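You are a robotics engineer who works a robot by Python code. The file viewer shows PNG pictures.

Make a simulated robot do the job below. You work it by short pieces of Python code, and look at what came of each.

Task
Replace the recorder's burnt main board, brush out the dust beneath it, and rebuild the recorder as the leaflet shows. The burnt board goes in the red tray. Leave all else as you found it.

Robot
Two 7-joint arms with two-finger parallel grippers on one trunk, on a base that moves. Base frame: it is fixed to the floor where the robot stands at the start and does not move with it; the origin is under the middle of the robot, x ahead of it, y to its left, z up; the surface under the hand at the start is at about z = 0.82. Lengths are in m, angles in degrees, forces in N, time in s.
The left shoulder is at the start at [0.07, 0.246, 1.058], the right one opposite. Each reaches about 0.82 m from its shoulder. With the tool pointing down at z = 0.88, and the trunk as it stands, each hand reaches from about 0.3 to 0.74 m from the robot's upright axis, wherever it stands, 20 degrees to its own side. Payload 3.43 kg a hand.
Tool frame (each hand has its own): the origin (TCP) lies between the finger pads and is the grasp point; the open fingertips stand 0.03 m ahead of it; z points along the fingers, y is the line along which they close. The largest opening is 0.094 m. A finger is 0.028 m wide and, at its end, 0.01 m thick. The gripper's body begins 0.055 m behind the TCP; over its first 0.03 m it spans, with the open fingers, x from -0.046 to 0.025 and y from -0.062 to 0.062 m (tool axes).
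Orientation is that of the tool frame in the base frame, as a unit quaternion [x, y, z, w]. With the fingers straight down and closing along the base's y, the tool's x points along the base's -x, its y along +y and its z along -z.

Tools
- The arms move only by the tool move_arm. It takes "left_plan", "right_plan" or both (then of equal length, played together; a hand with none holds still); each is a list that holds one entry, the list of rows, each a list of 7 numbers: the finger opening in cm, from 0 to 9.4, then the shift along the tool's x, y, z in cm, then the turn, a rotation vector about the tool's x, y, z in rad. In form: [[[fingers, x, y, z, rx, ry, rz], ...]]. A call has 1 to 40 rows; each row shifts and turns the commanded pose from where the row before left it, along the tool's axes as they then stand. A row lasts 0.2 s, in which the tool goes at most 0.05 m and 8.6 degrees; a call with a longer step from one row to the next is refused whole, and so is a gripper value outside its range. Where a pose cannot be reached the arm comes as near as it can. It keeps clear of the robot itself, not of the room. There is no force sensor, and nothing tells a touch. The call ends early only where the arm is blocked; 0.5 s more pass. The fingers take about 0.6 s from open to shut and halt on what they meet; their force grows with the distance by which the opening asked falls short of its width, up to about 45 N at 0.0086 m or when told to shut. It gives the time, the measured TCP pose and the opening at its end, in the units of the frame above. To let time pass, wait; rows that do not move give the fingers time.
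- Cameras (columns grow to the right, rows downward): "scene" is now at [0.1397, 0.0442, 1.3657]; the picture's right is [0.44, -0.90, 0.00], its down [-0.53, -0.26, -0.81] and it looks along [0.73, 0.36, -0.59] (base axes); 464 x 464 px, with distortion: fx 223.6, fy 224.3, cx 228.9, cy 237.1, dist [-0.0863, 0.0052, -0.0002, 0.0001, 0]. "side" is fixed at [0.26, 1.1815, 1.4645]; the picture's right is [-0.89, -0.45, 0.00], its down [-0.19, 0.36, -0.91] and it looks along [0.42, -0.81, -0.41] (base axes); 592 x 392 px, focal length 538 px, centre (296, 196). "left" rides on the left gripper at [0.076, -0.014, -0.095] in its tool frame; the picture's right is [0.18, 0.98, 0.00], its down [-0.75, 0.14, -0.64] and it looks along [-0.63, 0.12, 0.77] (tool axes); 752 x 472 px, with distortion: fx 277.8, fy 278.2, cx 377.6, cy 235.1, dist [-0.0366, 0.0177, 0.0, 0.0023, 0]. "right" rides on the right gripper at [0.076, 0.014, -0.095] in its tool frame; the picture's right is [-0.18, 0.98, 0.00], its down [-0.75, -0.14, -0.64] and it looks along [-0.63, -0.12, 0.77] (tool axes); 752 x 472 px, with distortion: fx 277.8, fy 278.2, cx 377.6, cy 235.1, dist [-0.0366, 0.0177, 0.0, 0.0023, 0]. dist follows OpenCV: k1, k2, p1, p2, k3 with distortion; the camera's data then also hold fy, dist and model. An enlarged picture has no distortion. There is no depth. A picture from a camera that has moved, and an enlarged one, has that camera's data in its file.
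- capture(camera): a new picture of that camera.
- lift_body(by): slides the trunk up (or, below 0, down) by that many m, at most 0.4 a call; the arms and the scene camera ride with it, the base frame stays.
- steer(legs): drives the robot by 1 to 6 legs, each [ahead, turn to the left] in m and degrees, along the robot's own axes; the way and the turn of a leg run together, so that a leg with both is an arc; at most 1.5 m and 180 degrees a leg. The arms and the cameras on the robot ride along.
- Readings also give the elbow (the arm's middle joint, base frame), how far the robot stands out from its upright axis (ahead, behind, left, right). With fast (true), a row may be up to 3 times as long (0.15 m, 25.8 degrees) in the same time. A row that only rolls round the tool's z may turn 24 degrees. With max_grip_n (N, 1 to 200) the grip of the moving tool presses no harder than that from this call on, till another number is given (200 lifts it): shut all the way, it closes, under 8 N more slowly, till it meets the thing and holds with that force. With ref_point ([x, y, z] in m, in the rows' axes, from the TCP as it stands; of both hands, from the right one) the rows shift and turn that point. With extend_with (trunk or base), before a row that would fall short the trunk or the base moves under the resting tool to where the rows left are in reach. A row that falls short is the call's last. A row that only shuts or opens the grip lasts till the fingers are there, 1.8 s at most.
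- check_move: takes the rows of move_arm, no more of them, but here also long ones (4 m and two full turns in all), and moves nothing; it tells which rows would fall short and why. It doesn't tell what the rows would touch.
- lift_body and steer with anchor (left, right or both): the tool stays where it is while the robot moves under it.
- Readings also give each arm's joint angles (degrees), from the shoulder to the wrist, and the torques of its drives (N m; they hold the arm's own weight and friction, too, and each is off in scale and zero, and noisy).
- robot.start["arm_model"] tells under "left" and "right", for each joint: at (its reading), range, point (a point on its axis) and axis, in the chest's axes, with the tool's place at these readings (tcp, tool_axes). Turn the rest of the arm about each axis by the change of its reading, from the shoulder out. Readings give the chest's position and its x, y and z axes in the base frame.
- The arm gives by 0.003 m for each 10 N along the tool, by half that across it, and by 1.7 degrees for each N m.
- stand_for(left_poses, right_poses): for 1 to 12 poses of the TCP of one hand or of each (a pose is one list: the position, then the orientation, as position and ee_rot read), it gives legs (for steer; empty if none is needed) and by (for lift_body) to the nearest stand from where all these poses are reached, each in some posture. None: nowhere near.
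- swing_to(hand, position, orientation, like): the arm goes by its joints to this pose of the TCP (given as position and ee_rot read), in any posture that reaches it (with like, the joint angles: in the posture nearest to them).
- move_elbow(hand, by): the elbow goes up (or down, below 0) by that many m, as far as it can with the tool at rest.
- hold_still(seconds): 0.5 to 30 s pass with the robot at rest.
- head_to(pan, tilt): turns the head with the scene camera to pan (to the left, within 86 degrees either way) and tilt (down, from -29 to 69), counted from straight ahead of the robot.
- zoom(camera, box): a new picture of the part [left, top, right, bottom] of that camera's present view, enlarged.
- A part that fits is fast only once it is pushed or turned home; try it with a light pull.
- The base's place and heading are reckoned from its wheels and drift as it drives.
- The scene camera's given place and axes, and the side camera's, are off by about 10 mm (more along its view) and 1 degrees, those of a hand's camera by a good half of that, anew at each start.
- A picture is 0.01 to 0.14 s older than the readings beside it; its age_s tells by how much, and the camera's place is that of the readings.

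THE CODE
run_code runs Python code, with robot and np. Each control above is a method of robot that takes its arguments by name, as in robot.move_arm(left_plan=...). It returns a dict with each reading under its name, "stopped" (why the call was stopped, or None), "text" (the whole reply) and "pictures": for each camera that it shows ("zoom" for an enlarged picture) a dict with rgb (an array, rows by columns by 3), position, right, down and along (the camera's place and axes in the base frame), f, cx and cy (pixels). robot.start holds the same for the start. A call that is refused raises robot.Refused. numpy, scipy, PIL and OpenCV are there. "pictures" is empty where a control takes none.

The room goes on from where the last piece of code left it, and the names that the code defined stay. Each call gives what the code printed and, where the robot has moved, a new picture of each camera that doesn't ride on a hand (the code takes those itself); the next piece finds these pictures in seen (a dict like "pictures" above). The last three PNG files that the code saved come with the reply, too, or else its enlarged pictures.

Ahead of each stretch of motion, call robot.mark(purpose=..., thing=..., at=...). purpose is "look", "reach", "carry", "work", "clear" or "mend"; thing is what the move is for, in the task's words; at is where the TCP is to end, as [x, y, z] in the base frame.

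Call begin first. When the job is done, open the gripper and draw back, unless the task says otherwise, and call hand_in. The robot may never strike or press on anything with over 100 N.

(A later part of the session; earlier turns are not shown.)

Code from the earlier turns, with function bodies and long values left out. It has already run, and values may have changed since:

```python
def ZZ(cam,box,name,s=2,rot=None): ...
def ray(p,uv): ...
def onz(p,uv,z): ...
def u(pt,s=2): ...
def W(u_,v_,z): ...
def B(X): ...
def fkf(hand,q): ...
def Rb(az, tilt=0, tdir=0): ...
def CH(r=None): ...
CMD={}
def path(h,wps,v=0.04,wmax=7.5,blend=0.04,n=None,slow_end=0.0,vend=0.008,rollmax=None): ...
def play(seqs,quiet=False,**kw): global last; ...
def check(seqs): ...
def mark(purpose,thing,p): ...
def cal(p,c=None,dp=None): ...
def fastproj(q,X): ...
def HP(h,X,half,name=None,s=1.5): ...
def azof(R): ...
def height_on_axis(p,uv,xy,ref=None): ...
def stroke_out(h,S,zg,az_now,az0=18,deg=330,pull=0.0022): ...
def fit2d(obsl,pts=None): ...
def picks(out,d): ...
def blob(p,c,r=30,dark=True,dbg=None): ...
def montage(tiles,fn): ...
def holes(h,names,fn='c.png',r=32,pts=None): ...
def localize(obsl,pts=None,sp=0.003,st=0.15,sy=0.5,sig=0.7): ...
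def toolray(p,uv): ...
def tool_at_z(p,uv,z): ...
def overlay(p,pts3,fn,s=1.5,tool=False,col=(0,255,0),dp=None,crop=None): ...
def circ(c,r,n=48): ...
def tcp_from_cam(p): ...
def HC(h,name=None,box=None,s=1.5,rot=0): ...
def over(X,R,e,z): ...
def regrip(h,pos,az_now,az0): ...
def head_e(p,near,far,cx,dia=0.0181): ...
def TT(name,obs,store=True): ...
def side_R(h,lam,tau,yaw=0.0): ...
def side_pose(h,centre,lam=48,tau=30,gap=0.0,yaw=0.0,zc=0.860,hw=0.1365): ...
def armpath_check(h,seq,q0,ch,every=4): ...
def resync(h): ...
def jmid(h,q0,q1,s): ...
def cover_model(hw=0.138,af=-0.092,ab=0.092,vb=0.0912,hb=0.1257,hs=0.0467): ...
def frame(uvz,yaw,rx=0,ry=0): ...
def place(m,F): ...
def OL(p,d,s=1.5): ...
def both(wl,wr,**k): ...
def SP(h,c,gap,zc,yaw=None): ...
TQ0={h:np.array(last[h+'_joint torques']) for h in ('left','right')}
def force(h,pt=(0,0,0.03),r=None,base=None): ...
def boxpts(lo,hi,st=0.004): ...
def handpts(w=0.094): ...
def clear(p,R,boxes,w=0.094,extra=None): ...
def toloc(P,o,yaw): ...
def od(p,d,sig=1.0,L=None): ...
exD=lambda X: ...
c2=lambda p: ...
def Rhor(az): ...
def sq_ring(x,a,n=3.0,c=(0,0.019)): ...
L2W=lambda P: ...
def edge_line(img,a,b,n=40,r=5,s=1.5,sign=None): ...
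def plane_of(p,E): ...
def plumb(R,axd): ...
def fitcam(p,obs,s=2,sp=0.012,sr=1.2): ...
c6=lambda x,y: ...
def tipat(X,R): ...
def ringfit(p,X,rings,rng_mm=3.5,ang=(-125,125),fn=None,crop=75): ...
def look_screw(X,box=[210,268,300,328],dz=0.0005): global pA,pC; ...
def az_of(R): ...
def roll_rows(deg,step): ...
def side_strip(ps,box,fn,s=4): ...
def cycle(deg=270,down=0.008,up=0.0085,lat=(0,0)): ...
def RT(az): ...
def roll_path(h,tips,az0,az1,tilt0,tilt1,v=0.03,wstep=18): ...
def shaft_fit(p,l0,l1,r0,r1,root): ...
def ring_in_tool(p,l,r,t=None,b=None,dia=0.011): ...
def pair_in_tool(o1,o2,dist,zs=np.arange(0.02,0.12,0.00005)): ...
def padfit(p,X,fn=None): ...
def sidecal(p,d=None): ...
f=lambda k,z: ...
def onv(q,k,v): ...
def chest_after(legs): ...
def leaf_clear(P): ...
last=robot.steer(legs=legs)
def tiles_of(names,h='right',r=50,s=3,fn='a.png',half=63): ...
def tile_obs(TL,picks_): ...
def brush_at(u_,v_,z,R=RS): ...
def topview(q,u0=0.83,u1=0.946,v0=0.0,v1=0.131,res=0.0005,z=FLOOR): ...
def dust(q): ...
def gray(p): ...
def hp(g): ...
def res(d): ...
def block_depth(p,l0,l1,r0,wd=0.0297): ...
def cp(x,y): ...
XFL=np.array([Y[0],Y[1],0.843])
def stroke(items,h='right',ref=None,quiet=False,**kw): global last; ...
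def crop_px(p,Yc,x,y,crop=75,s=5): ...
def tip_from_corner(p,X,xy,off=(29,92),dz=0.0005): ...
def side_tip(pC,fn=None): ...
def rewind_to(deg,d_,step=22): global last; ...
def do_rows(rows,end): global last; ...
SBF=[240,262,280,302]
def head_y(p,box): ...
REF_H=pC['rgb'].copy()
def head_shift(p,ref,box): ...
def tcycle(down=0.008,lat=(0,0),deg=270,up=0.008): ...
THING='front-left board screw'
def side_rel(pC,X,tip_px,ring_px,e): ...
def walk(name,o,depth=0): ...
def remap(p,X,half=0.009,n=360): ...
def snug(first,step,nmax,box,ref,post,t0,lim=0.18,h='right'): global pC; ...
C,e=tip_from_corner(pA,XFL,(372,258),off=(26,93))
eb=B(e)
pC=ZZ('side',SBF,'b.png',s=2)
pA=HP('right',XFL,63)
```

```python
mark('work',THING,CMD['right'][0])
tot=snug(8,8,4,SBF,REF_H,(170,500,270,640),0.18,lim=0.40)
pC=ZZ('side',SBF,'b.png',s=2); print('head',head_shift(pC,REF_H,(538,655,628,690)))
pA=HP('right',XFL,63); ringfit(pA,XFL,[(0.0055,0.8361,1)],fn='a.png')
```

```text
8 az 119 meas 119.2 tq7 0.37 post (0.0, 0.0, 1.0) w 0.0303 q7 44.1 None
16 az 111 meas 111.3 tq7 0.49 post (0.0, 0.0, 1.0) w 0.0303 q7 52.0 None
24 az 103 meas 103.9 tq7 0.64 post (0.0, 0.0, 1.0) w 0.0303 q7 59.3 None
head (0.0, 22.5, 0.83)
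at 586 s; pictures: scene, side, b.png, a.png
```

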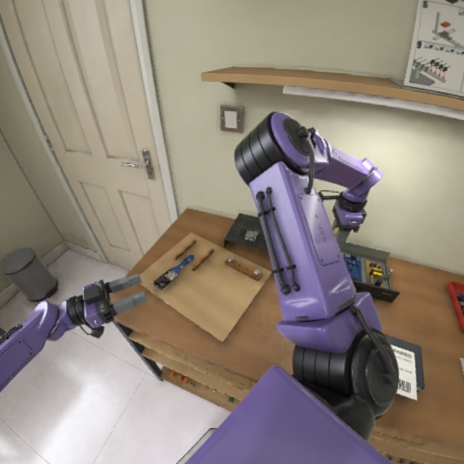

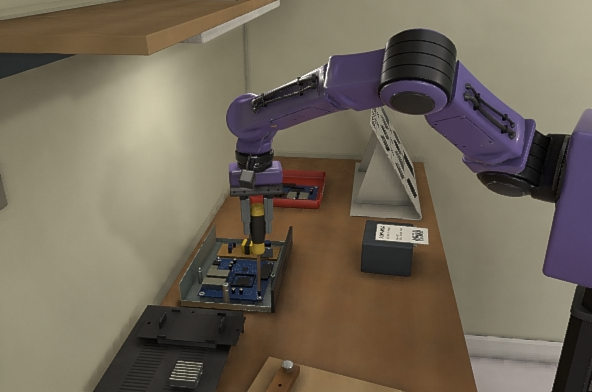

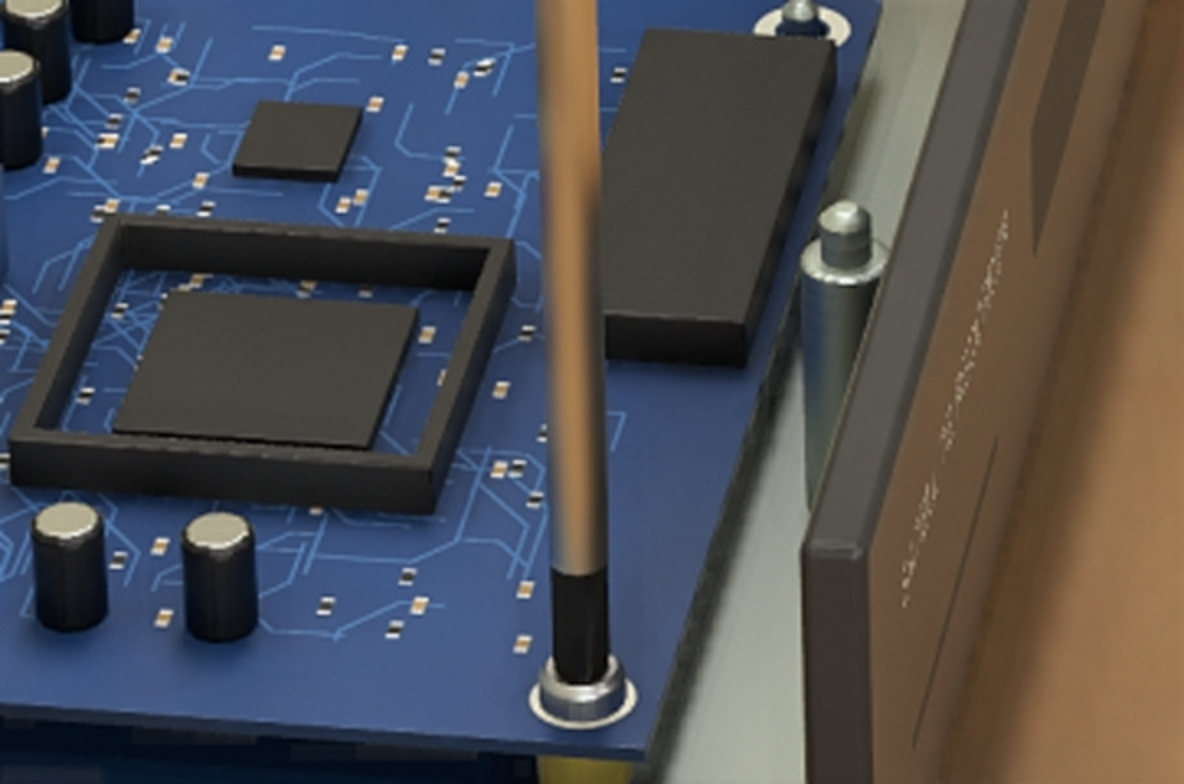

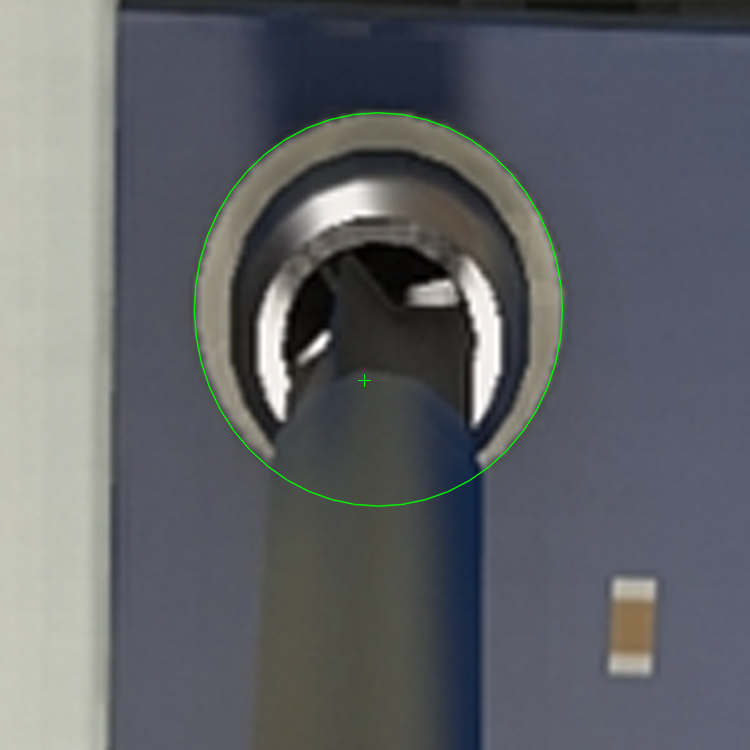

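```python
C,e=tip_from_corner(pA,XFL,(345,257),off=(29,92))
mark('clear',THING,CMD['right'][0]+np.array([0,0,0.012]))
stroke([('roll',2.5,16),('move',[0,0,0.010],2)])
resync('right')
TIP=np.array([0.0035,0.0016,0.178])
XBR=W(0.9474,-0.001,0.843)
p,R=CMD['right']; c0=p+R@TIP; print(B(c0))
tips=[np.array([c0[0],c0[1],0.872])+W(0.01,-0.01,0),XBR+W(-0.006,0.006,0.030),XBR+np.array([0,0,0.010])]
sq=roll_path('right',tips,az_of(R),324,0,3.5)
print(len(sq)); print(check({'right':sq}))
for s_ in sq: print(B(s_[0]+s_[1]@TIP).round(3),round(az_of(s_[1])))
```

```text
tip in tool [0.0038 0.0018 0.178 ] tip-screw [-0.11 -0.22 -6.68]
right at [0.828  0.1286 1.0224] err mm [-0.4 -1.3  1.9] deg [-0.08  0.08 -0.47] w 0.0302 q [130.5, 14.5, -80.6, 101.1, 74.3, -78.5, 58.6] elb [0.57 0.3  1.33] tq [9.31, -7.51, -5.65, -5.0, -0.28, 0.07, 0.2] cz 1.1556
az 105.5 force [-0.3 -1.6  5. ]
[0.8279 0.1335 0.8447]
17
every row is in reach
[0.829 0.133 0.847] 110
[0.831 0.13  0.853] 120
[0.834 0.127 0.861] 134
[0.84  0.121 0.869] 149
[0.85  0.11  0.872] 163
[0.86  0.098 0.872] 178
[0.871 0.086 0.872] 193
[0.881 0.074 0.872] 207
[0.892 0.062 0.873] 222
[0.903 0.049 0.873] 236
[0.913 0.037 0.873] 251
[0.924 0.025 0.873] 266
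[0.934 0.013 0.873] 280
[0.942 0.005 0.869] 295
[0.945 0.002 0.862] 309
[ 0.947 -0.     0.856] 319
[ 0.947 -0.001  0.853] 324
at 587 s; pictures: scene, side
```

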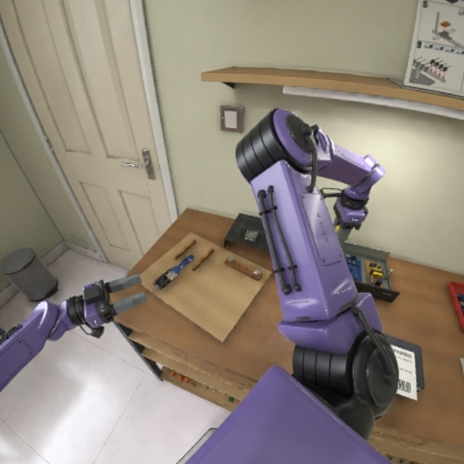

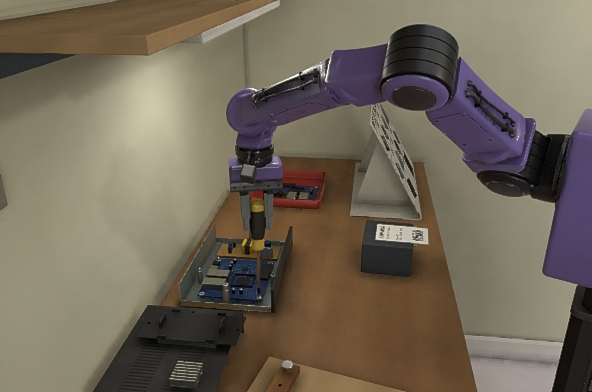

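```python
ps=sidecal(seen['side']); p_,R_,P_,A_=fkf('right',last['right_joint angles']); c_,Rc_=CH(last)
Pw=np.array([c_+Rc_@x for x in P_]); print(np.array([B(x) for x in Pw]).round(3))
w_=Pw[5]
for r_ in (0.04,0.05,0.06): print(r_,fastproj(ps,w_+np.array(ps['down'])*-r_))
print('max TCP z on the way',max(s_[0][2] for s_ in sq),'now',CMD['right'][0][2])
```

```text
[[0.324 0.185 1.156]
 [0.388 0.156 1.156]
 [0.434 0.205 1.21 ]
 [0.566 0.306 1.329]
 [0.664 0.259 1.303]
 [0.827 0.129 1.212]
 [0.827 0.129 1.157]]
0.04 [[253.5357  92.6488]]
0.05 [[253.5356  86.9136]]
0.06 [[253.5356  81.1784]]
max TCP z on the way 1.050765487275175 now 1.0226796357521817
at 587 s; pictures: none, as the robot has not moved
```

```python
THING='back-right board screw'
mark('reach',THING,sq[-1][0]); play({'right':sq},fast=True)
SBB=[195,252,235,292]
e=look_screw(XBR,SBB)
```

```text
right at [0.9348 0.0045 1.0305] err mm [ 0.2  2.1 -0.1] deg [-0.04  0.01 -0.17] w 0.0303 q [154.2, 45.9, -81.4, 64.5, 44.3, -77.1, -148.9] elb [0.63 0.13 1.32] tq [4.5, -16.71, -2.11, -7.28, -0.16, 0.21, 0.19] cz 1.1565
screw [ 0.9494 -0.0032  0.843 ] 27 tip-screw mm [0.27 2.59 9.93]
at 591 s; pictures: scene, side, b.png, a.png
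```

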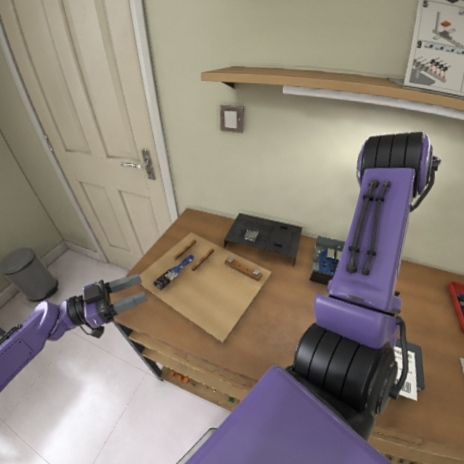

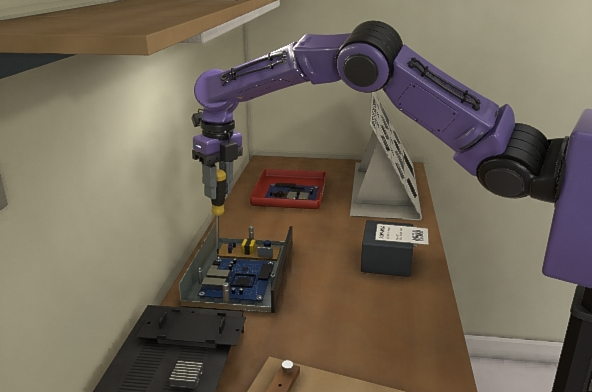

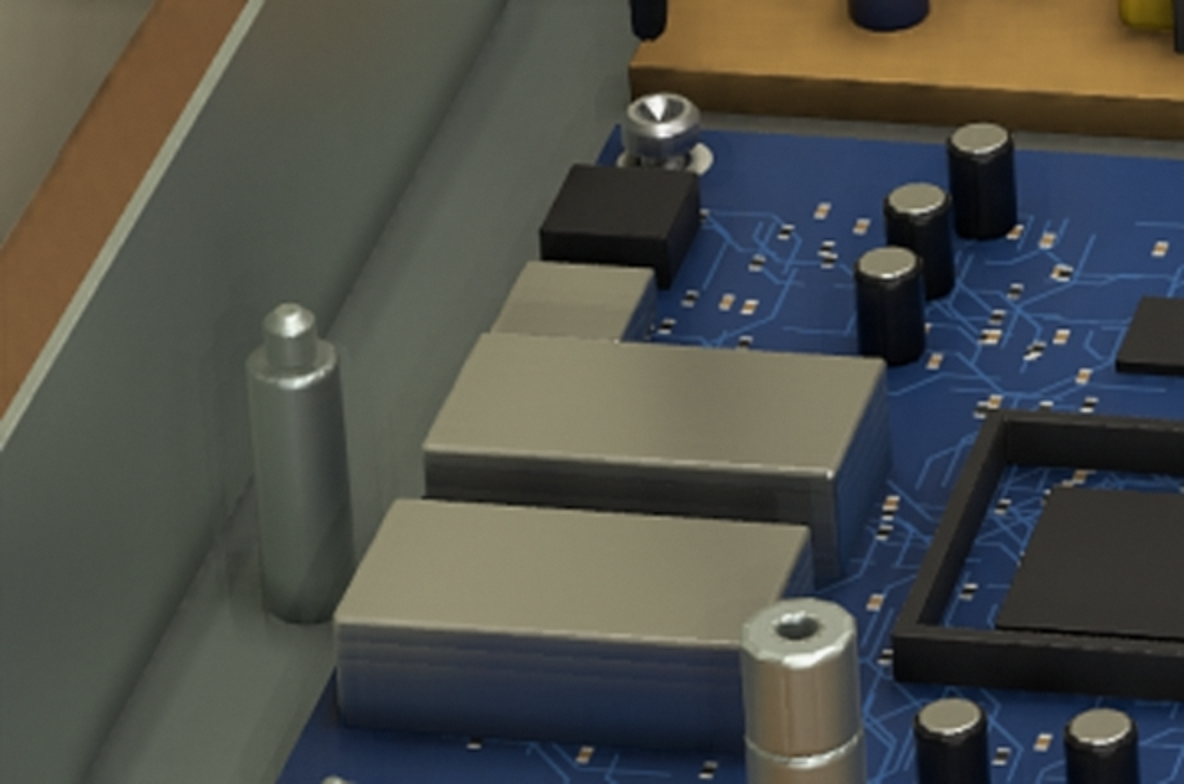

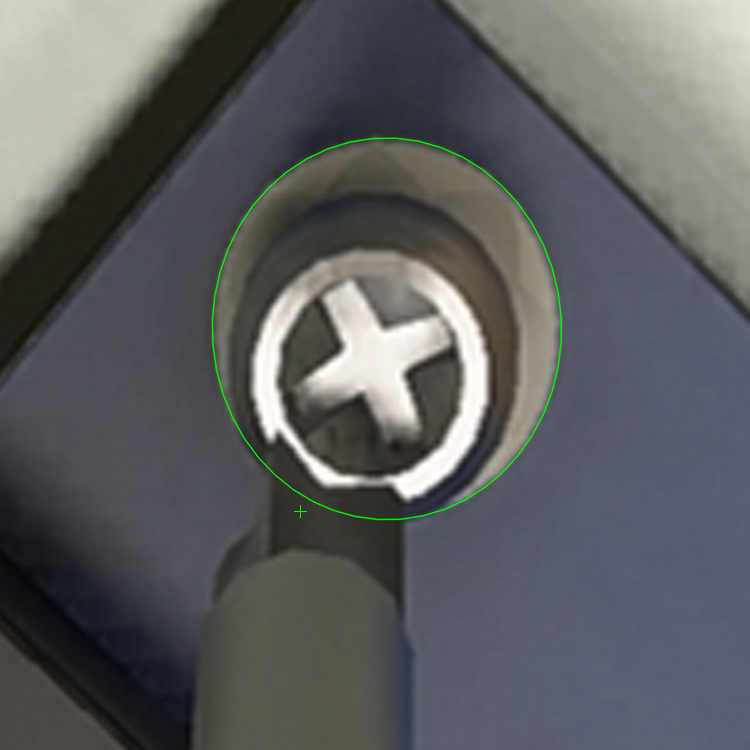

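```python
C,e=tip_from_corner(pA,XBR,(277,432),off=(29,92))
Yb,_=ringfit(pA,XBR,[(0.0055,0.8361,1)]); q=cal(pA); t,R=pA['tcp']
for a,b in (((341,285),(403,435)),((446,332),(305,402))):
    d=B(onz(q,crop_px(pA,Yb,*a)[None],0.840)-onz(q,crop_px(pA,Yb,*b)[None],0.840)).ravel(); print('cross',np.degrees(np.arctan2(d[1],d[0])).round(1))
print('head top xy',B(onz(q,crop_px(pA,Yb,371,379)[None],0.843)).round(4),B(Yb).round(4),'az',az_of(R))
side_rel(pC,XBR,(648,34),(665,160),e)
```

```text
tip in tool [0.0038 0.0019 0.178 ] tip-screw [0.39 2.17 9.94]
cross -23.2
cross -112.7
head top xy [ 0.9495 -0.003   0.843 ] [ 0.9494 -0.0032  0.843 ] az 323.7025142102456
tip z 0.8541 x residual px 0.6
at 591 s; pictures: none, as the robot has not moved
```

```python
wall={'wall':((1.028,-1,0),(1.2,1,2))}
for az in (324,328,331,54,58,61,45,40):
    for tl_ in (3.5,):
        R_=Rb(az,tl_,0); print(az,tl_,clear(np.array([Yb[0],Yb[1],0.84])-R_@TIP,R_,wall,0.03))
ZZ('side',[170,95,260,175],'b.png',s=1.5)
```

```text
324 3.5 {'wall': 0.0}
328 3.5 {'wall': 0.0}
331 3.5 {'wall': 0.0}
54 3.5 {'wall': 0.0046}
58 3.5 {'wall': 0.0094}
61 3.5 {'wall': 0.0133}
45 3.5 {'wall': 0.0}
40 3.5 {'wall': 0.0}
at 591 s; pictures: b.png
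```

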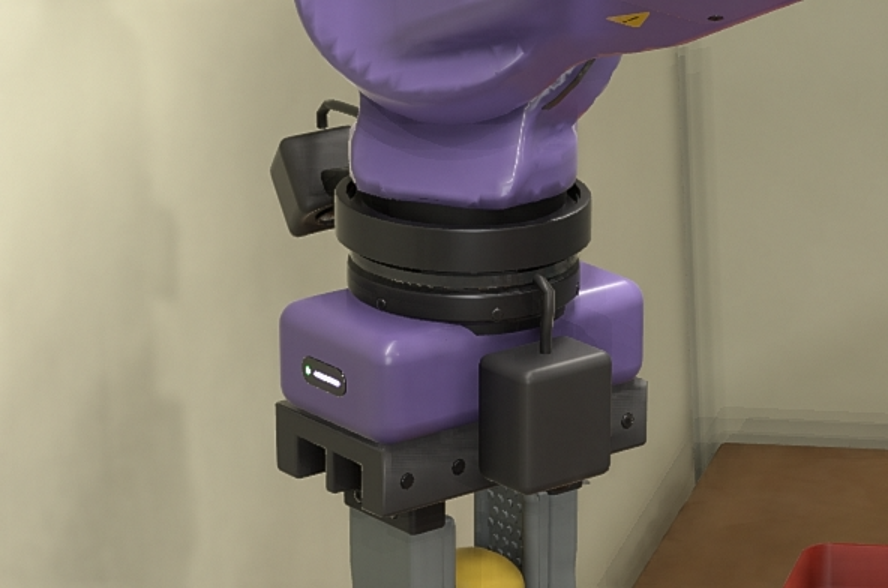

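```python
pz=sidecal(ZZ('side',[170,95,260,175],'b.png',s=1.5))
o=B(pz['position'])
for px in ((271,170),(293,235),(283,137),(318,105)):
    d=B(ray(pz,u(px,1.5))[0])
    print(px,[ (o+d*(v_-o[1])/d[1]).round(4) for v_ in (-0.04,-0.06,-0.08)])
for px in ((716,446),(660,550)):
    d=B(ray(pz,u(px,1.5))[0]); print('bench back edge',(o+d*(0.8214-o[2])/d[2]).round(4))
```

```text
(271, 170) [array([ 0.9969, -0.04  ,  1.1543]), array([ 1.0037, -0.06  ,  1.1485]), array([ 1.0105, -0.08  ,  1.1426])]
(293, 235) [array([ 0.9919, -0.04  ,  1.1352]), array([ 0.9986, -0.06  ,  1.129 ]), array([ 1.0053, -0.08  ,  1.1228])]
(283, 137) [array([ 0.9925, -0.04  ,  1.1642]), array([ 0.9992, -0.06  ,  1.1585]), array([ 1.006 , -0.08  ,  1.1529])]
(318, 105) [array([ 0.9814, -0.04  ,  1.1739]), array([ 0.9879, -0.06  ,  1.1684]), array([ 0.9945, -0.08  ,  1.1629])]
bench back edge [ 1.024  -0.7374  0.8214]
bench back edge [ 1.0207 -0.5984  0.8214]
at 591 s; pictures: b.png
```

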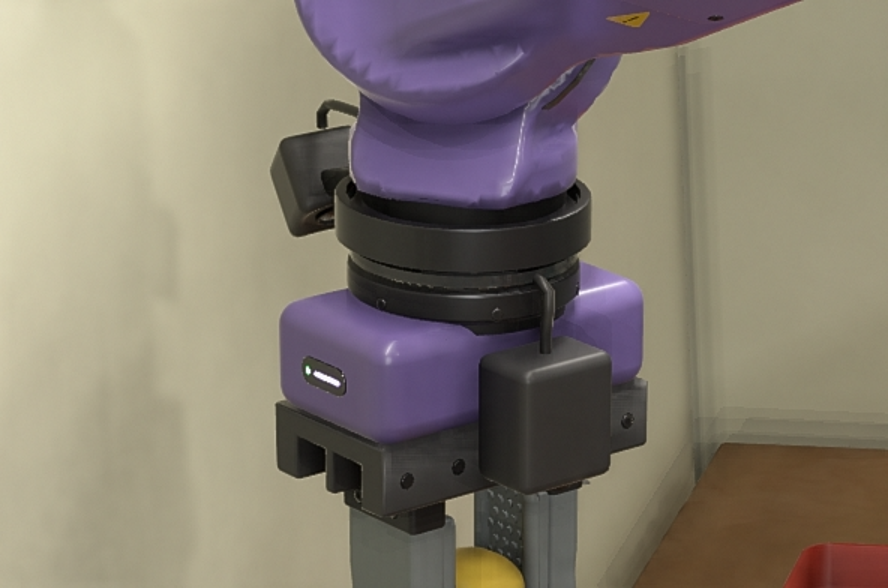

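```python
TIP=np.array([0.0037,0.0018,0.178])
p,Rc=CMD['right']; c_=p+Rc@TIP+np.array([-e[0],-e[1],-0.0075]); Rn=Rb(330.3,3.5,0)
sq=path('right',[(c_-Rn@TIP,Rn,0.0)],v=0.01,n=3)
print(check({'right':sq}))
mark('reach',THING,sq[-1][0]); play({'right':sq})
SBB=[197,245,237,285]
e=look_screw(XBR,SBB); REF_B=pC['rgb'].copy()
```

```text
every row is in reach
right at [0.9351 0.0017 1.0238] err mm [1.2 1.7 0.8] deg [-0.26 -0.05 -0.02] w 0.0302 q [155.3, 46.4, -81.1, 65.3, 42.4, -75.4, -155.8] elb [0.63 0.13 1.32] tq [3.11, -16.65, -1.33, -7.32, -0.27, 0.24, 0.12] cz 1.1566
screw [ 0.9498 -0.0021  0.843 ] 26 tip-screw mm [-0.61 -0.88  4.06]
at 592 s; pictures: scene, side, b.png, a.png
```

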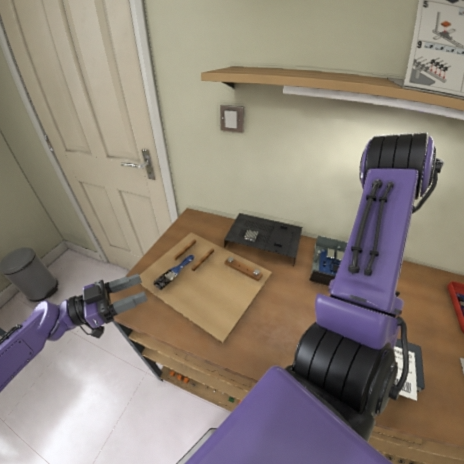

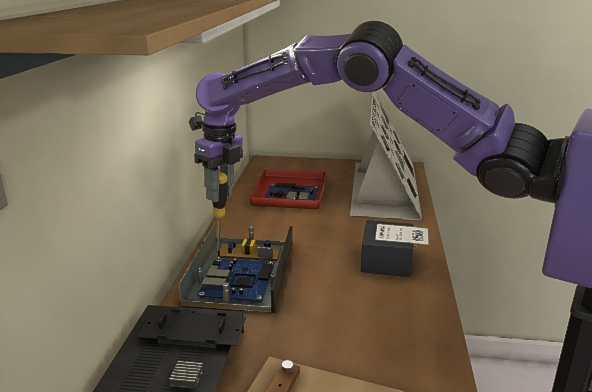

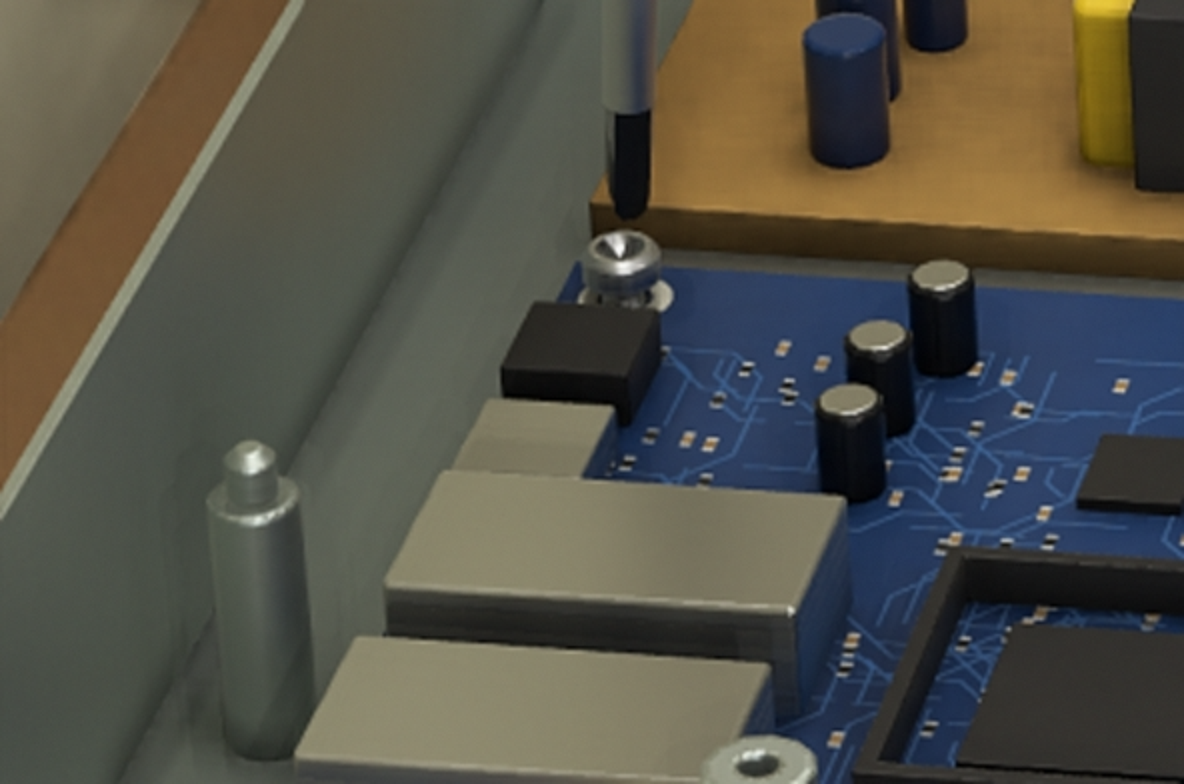

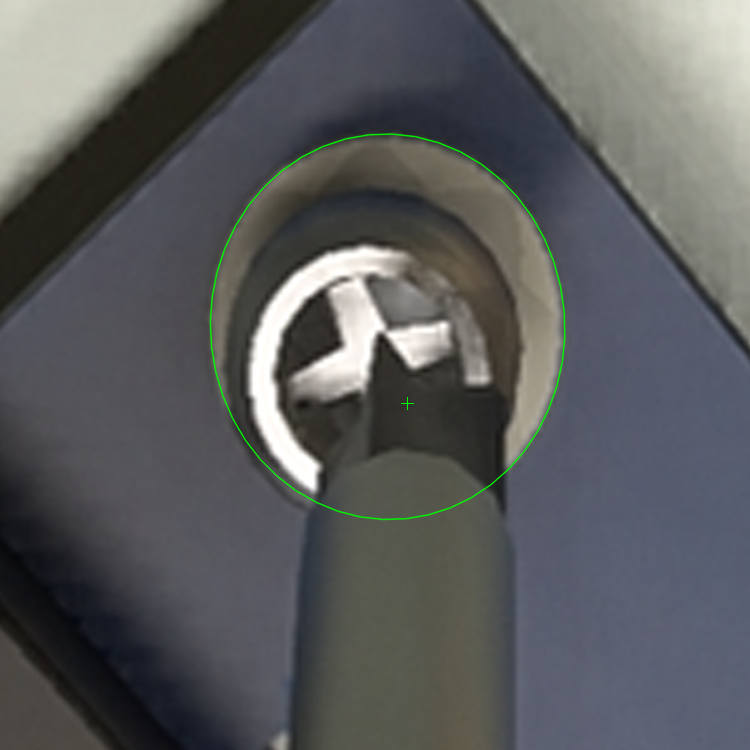

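```python
TQ0['right']=np.array(last['right_joint torques'])
mark('work',THING,CMD['right'][0]-np.array([0,0,0.0085]))
stroke([('move',W(0.0007,0.001,-0.003),1),('move',[0,0,-0.0057],2)])
e=look_screw(XBR,SBB)
print('head',head_shift(pC,REF_B,(580,255,666,292)),'cap',head_shift(pC,REF_B,(800,250,990,500)))
```

```text
right at [0.9338 0.0013 1.0162] err mm [-0.8  0.4  1.9] deg [-0.09 -0.5  -0.13] w 0.0302 q [155.2, 46.8, -80.7, 65.8, 42.2, -73.8, -156.5] elb [0.63 0.13 1.32] tq [3.08, -14.29, -1.21, -5.57, -0.49, 0.06, 0.1] cz 1.1557
az 330.3 force [-0.3 -0.4 -4.4]
screw [ 0.9488 -0.0026  0.843 ] 26 tip-screw mm [ 0.04  0.4  -3.4 ]
head (-0.5, 1.0, 0.95) cap (0.0, 0.0, 1.0)
at 593 s; pictures: scene, side, b.png, a.png
```

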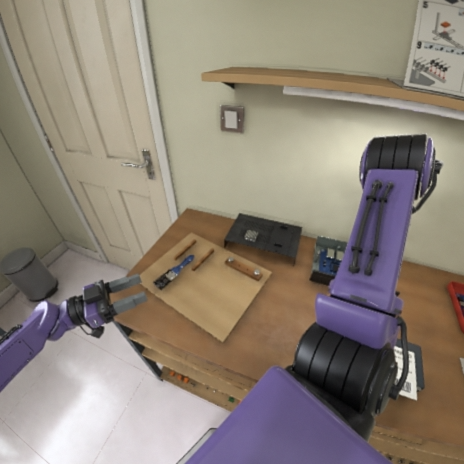

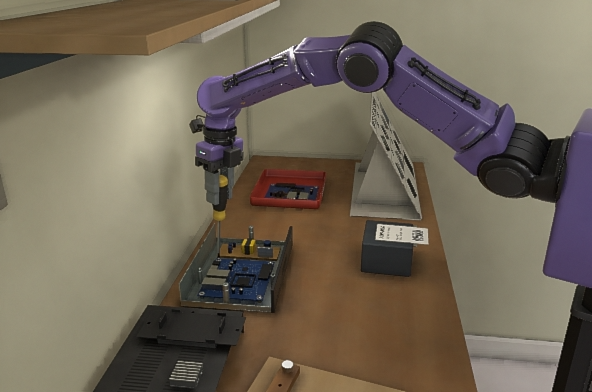

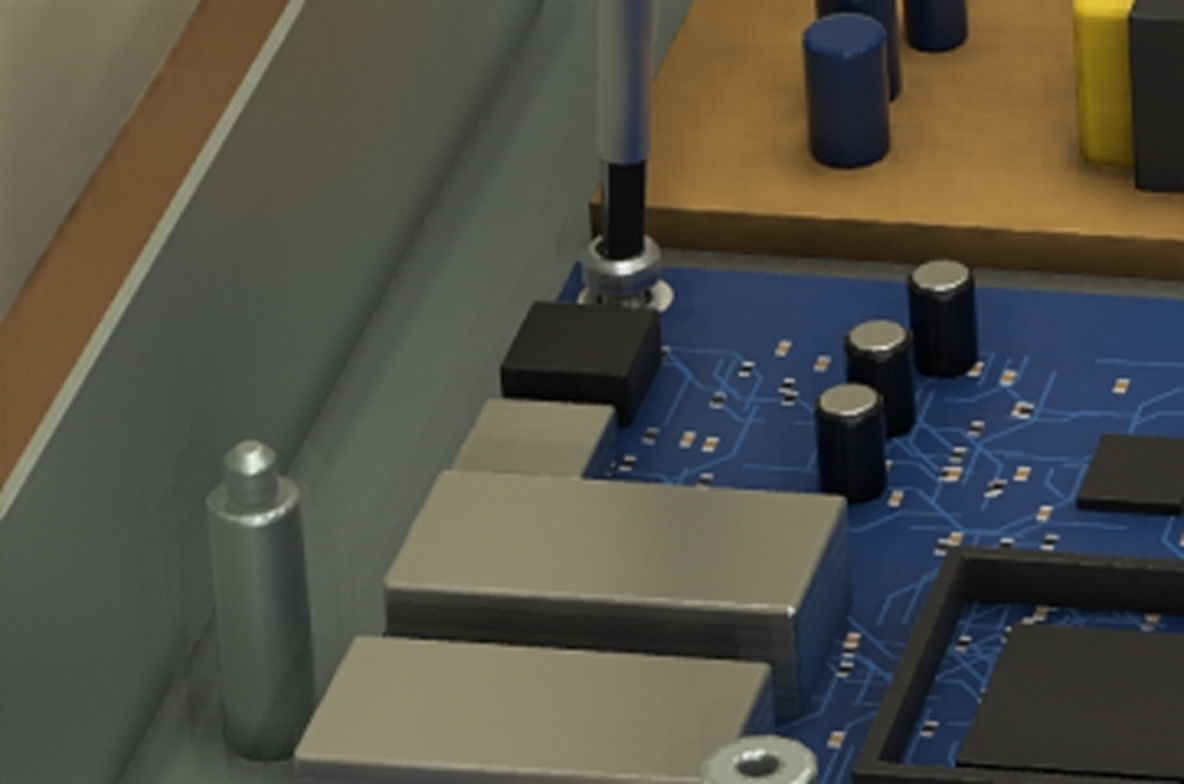

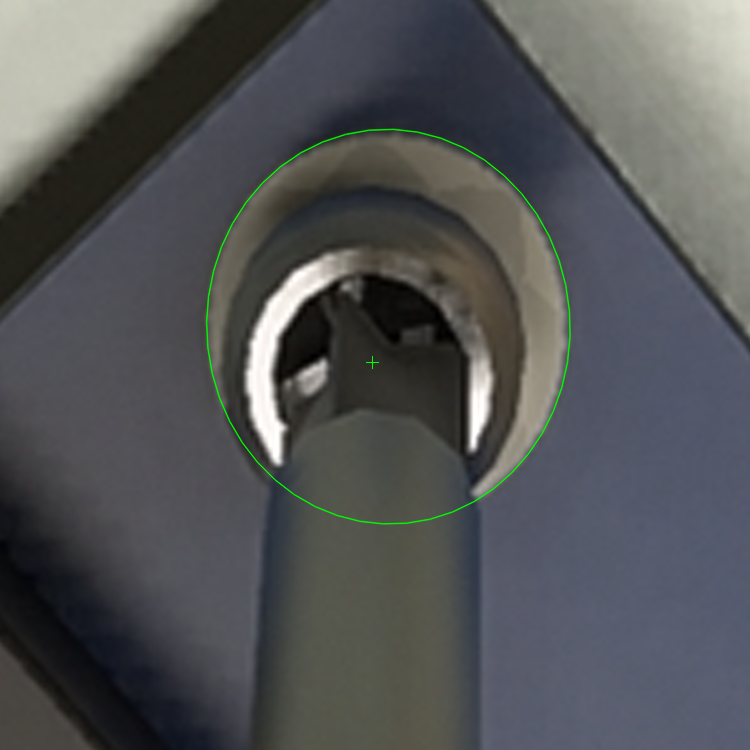

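```python
mark('work',THING,CMD['right'][0]+np.array([0,0,0.0075]))
stroke([('roll',-276,16,-0.0007),('move',[0,0,0.0085],2),('roll',270,22)])
e=look_screw(XBR,SBB)
print('head',head_shift(pC,REF_B,(580,232,666,280)),'cap',head_shift(pC,REF_B,(800,250,990,500)))
```

```text
right at [ 0.9358 -0.0006  1.0227] err mm [ 0.8 -1.8  0.5] deg [ 0.17  0.16 -0.01] w 0.0302 q [153.7, 46.9, -81.5, 64.1, 45.1, -76.8, -150.1] elb [0.63 0.14 1.31] tq [3.62, -16.82, -1.88, -7.08, -0.15, 0.25, 0.17] cz 1.1566
az 324.2 force [0.  0.2 0.1]
screw [ 0.9471 -0.0034  0.843 ] 27 tip-screw mm [ 0.33 -0.03  0.5 ]
head (0.5, 4.5, 0.98) cap (0.0, 0.0, 1.0)
at 601 s; pictures: scene, side, b.png, a.png
```

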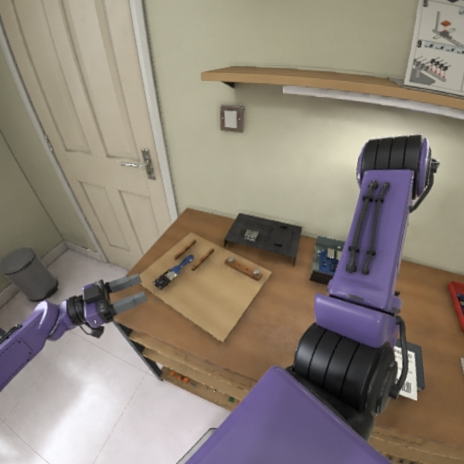

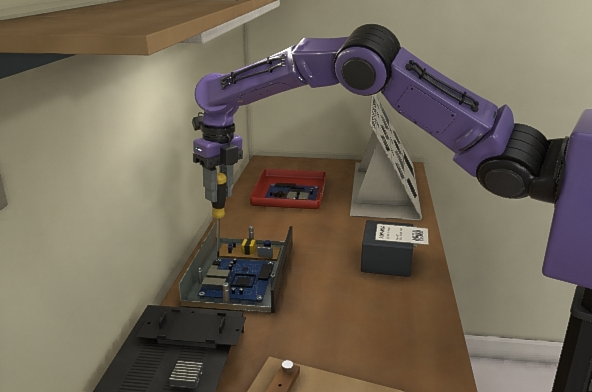

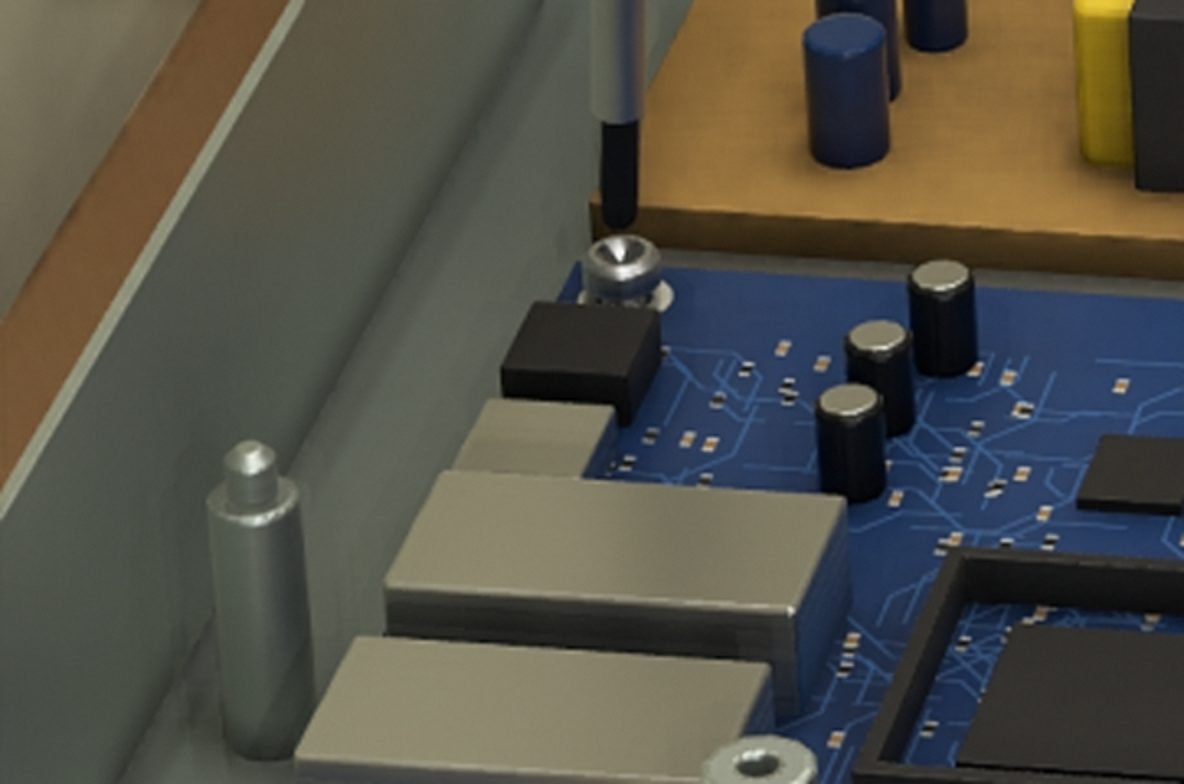

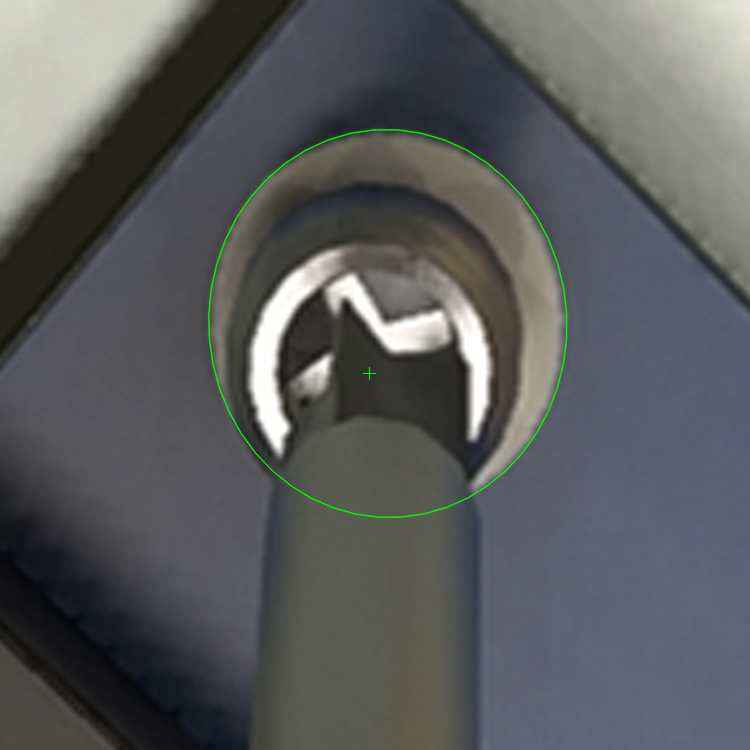

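```python
prev=4.5
for k in range(2):
    tcycle(0.0083,(-e[0]*0.6,-e[1]*0.6),up=0.0083)
    e=look_screw(XBR,SBB); hs=head_shift(pC,REF_B,(580,232,666,275)); cs=head_shift(pC,REF_B,(800,250,990,500)); print('head',hs,'cap',cs)
    if not(3<hs[1]-prev<6.5) or abs(cs[0])+abs(cs[1])>1 or np.hypot(e[0],e[1])>0.0016: break
    prev=hs[1]
```

```text
right at [ 0.9352 -0.0012  1.0231] err mm [ 0.4 -2.4  1.5] deg [ 0.03  0.11 -0.24] w 0.0302 q [153.2, 46.8, -81.7, 64.4, 45.7, -76.7, -150.4] elb [0.63 0.14 1.31] tq [4.23, -16.25, -1.9, -7.05, -0.18, 0.33, 0.12] cz 1.156
az 324.2 force [ 0.3  0.  -0.6]
screw [ 0.9495 -0.0021  0.843 ] 27 tip-screw mm [-0.31 -1.05  2.43]
head (1.0, 8.5, 0.97) cap (0.0, 0.0, 1.0)
right at [0.9337 0.0015 1.0245] err mm [-1.3 -0.4  3.4] deg [ 0.27 -0.15 -0.12] w 0.0302 q [153.4, 46.4, -81.7, 65.1, 45.6, -76.3, -150.8] elb [0.63 0.14 1.32] tq [4.48, -15.96, -2.11, -7.57, -0.27, 0.11, 0.13] cz 1.1571
az 324.2 force [-0.4  0.   0.5]
screw [ 0.9482 -0.0016  0.843 ] 28 tip-screw mm [-0.94  0.29  3.47]
head (0.5, 13.0, 0.95) cap (0.0, 0.0, 1.0)
at 617 s; pictures: scene, side, b.png, a.png
```

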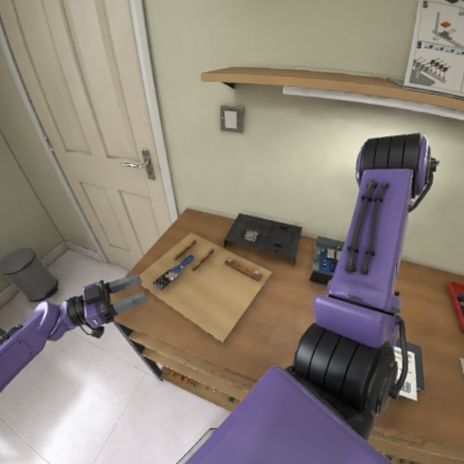

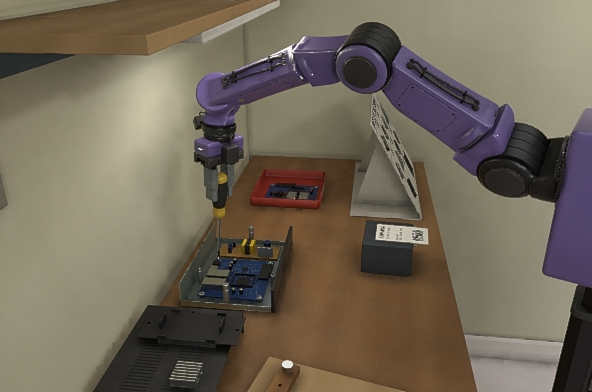

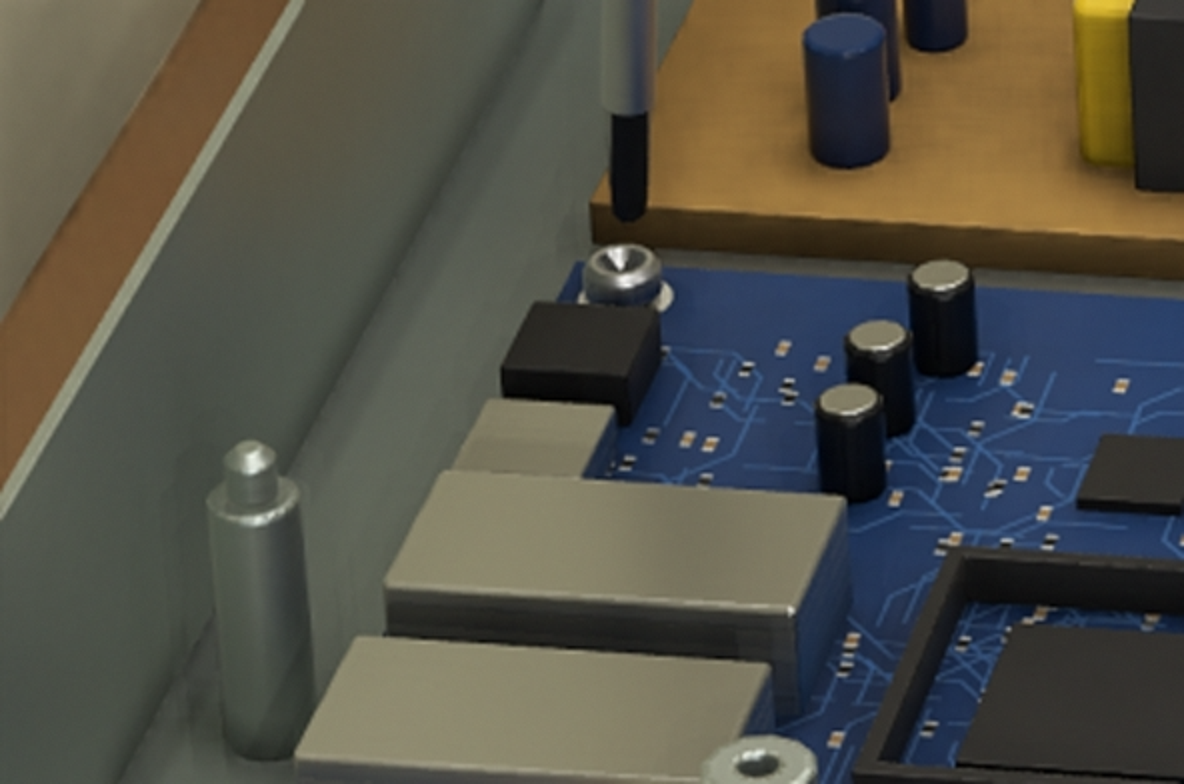

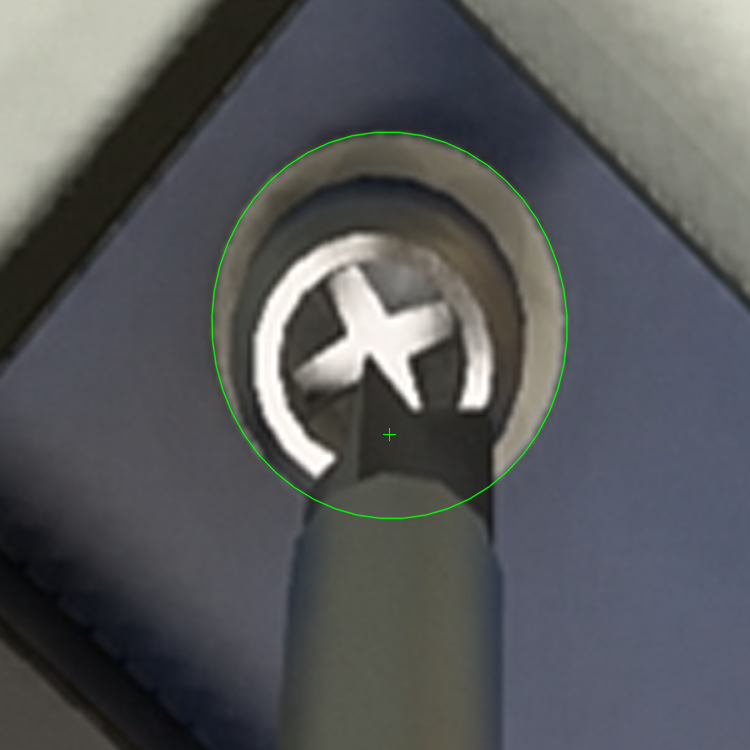

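```python
tcycle(0.0102,(0.0006,-0.0001),up=0.0078)
e=look_screw(XBR,SBB); print('head',head_shift(pC,REF_B,(580,232,666,275)),'cap',head_shift(pC,REF_B,(800,250,990,500)))
```

```text
right at [0.935  0.0011 1.0209] err mm [-0.6 -0.7  2.7] deg [ 0.07 -0.04 -0.13] w 0.0301 q [151.6, 46.4, -81.8, 65.2, 47.4, -76.0, -151.6] elb [0.64 0.14 1.31] tq [3.84, -15.21, -1.76, -7.39, -0.25, 0.24, 0.2] cz 1.1571
az 324.2 force [ 0.2 -0.1 -1.2]
screw [ 0.949 -0.003  0.843] 29 tip-screw mm [-0.05  0.2  -0.84]
head (1.0, 17.5, 0.93) cap (0.0, 0.0, 1.0)
at 625 s; pictures: scene, side, b.png, a.png
```

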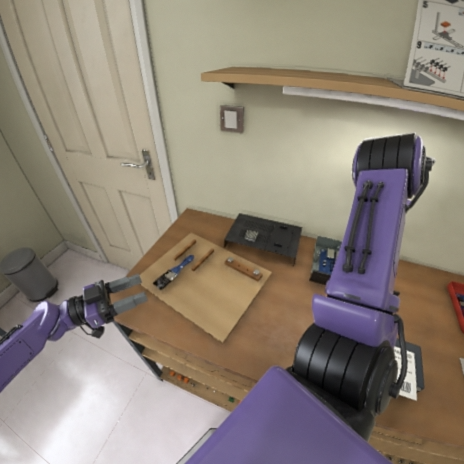

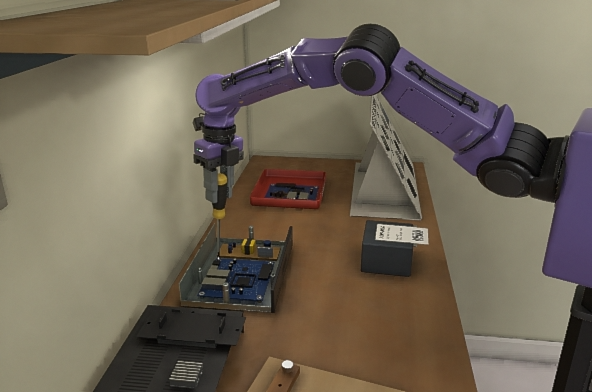

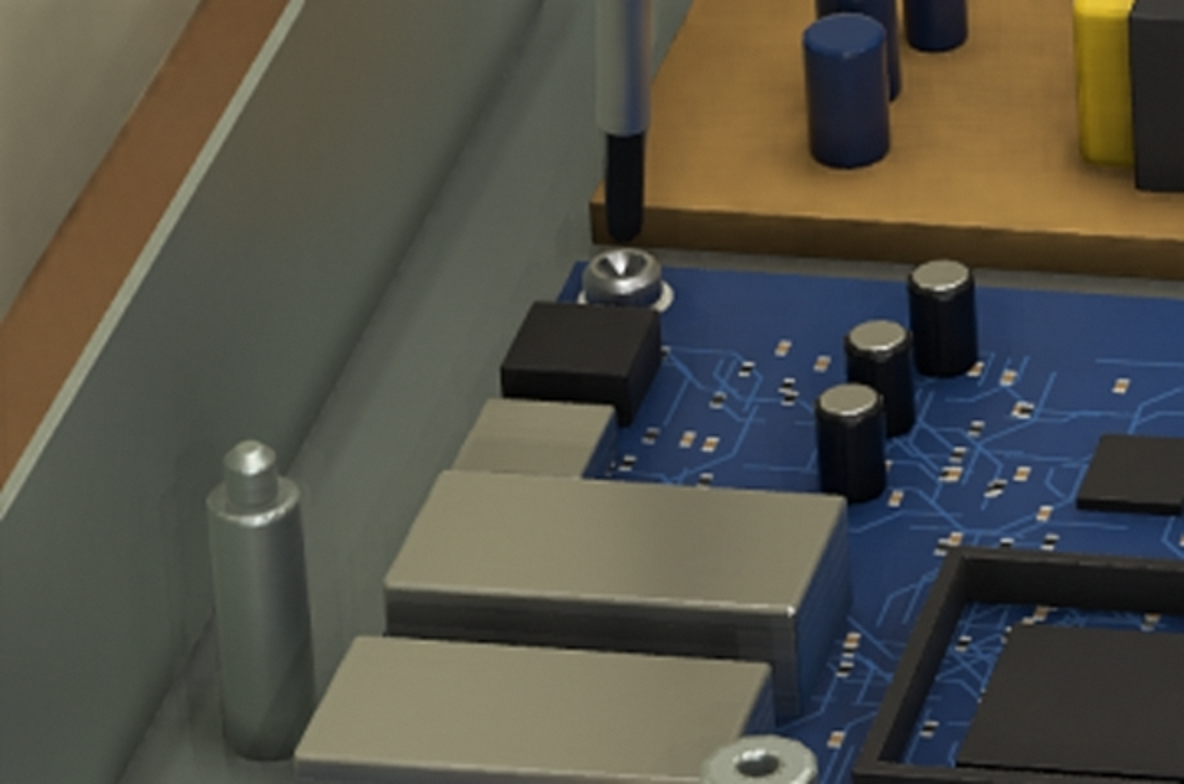

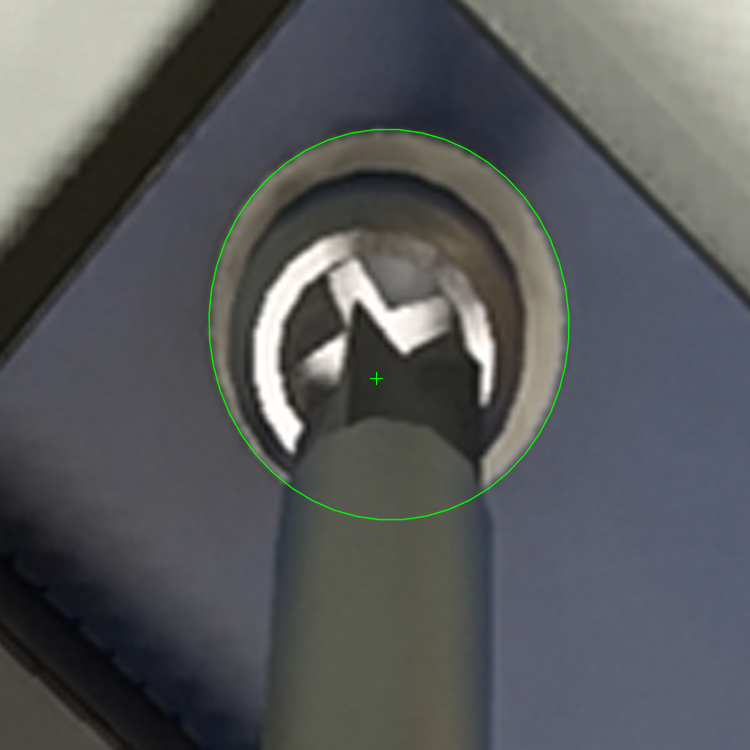

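```python
mark('work',THING,CMD['right'][0])
stroke([('move',W(0,0,-0.003),1),('move',[0,0,-0.0055],2),('roll',-270,16,-0.0006),('move',[0,0,0.008],2),('roll',180,22)])
e=look_screw(XBR,SBB); print('head',head_shift(pC,REF_B,(580,232,666,272)),'cap',head_shift(pC,REF_B,(800,250,990,500)))
```

```text
right at [ 0.9413 -0.0007  1.0204] err mm [ 0.1 -0.8  3. ] deg [ 0.22  0.09 -0.44] w 0.0301 q [141.1, 47.2, -84.5, 62.1, 62.6, -82.0, -64.1] elb [0.65 0.16 1.29] tq [5.04, -14.48, -3.53, -5.88, -0.23, 0.16, 0.26] cz 1.1566
az 234.4 force [-0.2 -0.3 -2.1]
screw [ 0.9471 -0.0005  0.843 ] 30 tip-screw mm [0.83 0.53 0.94]
head (1.0, 22.0, 0.9) cap (0.0, 0.0, 1.0)
at 632 s; pictures: scene, side, b.png, a.png
```

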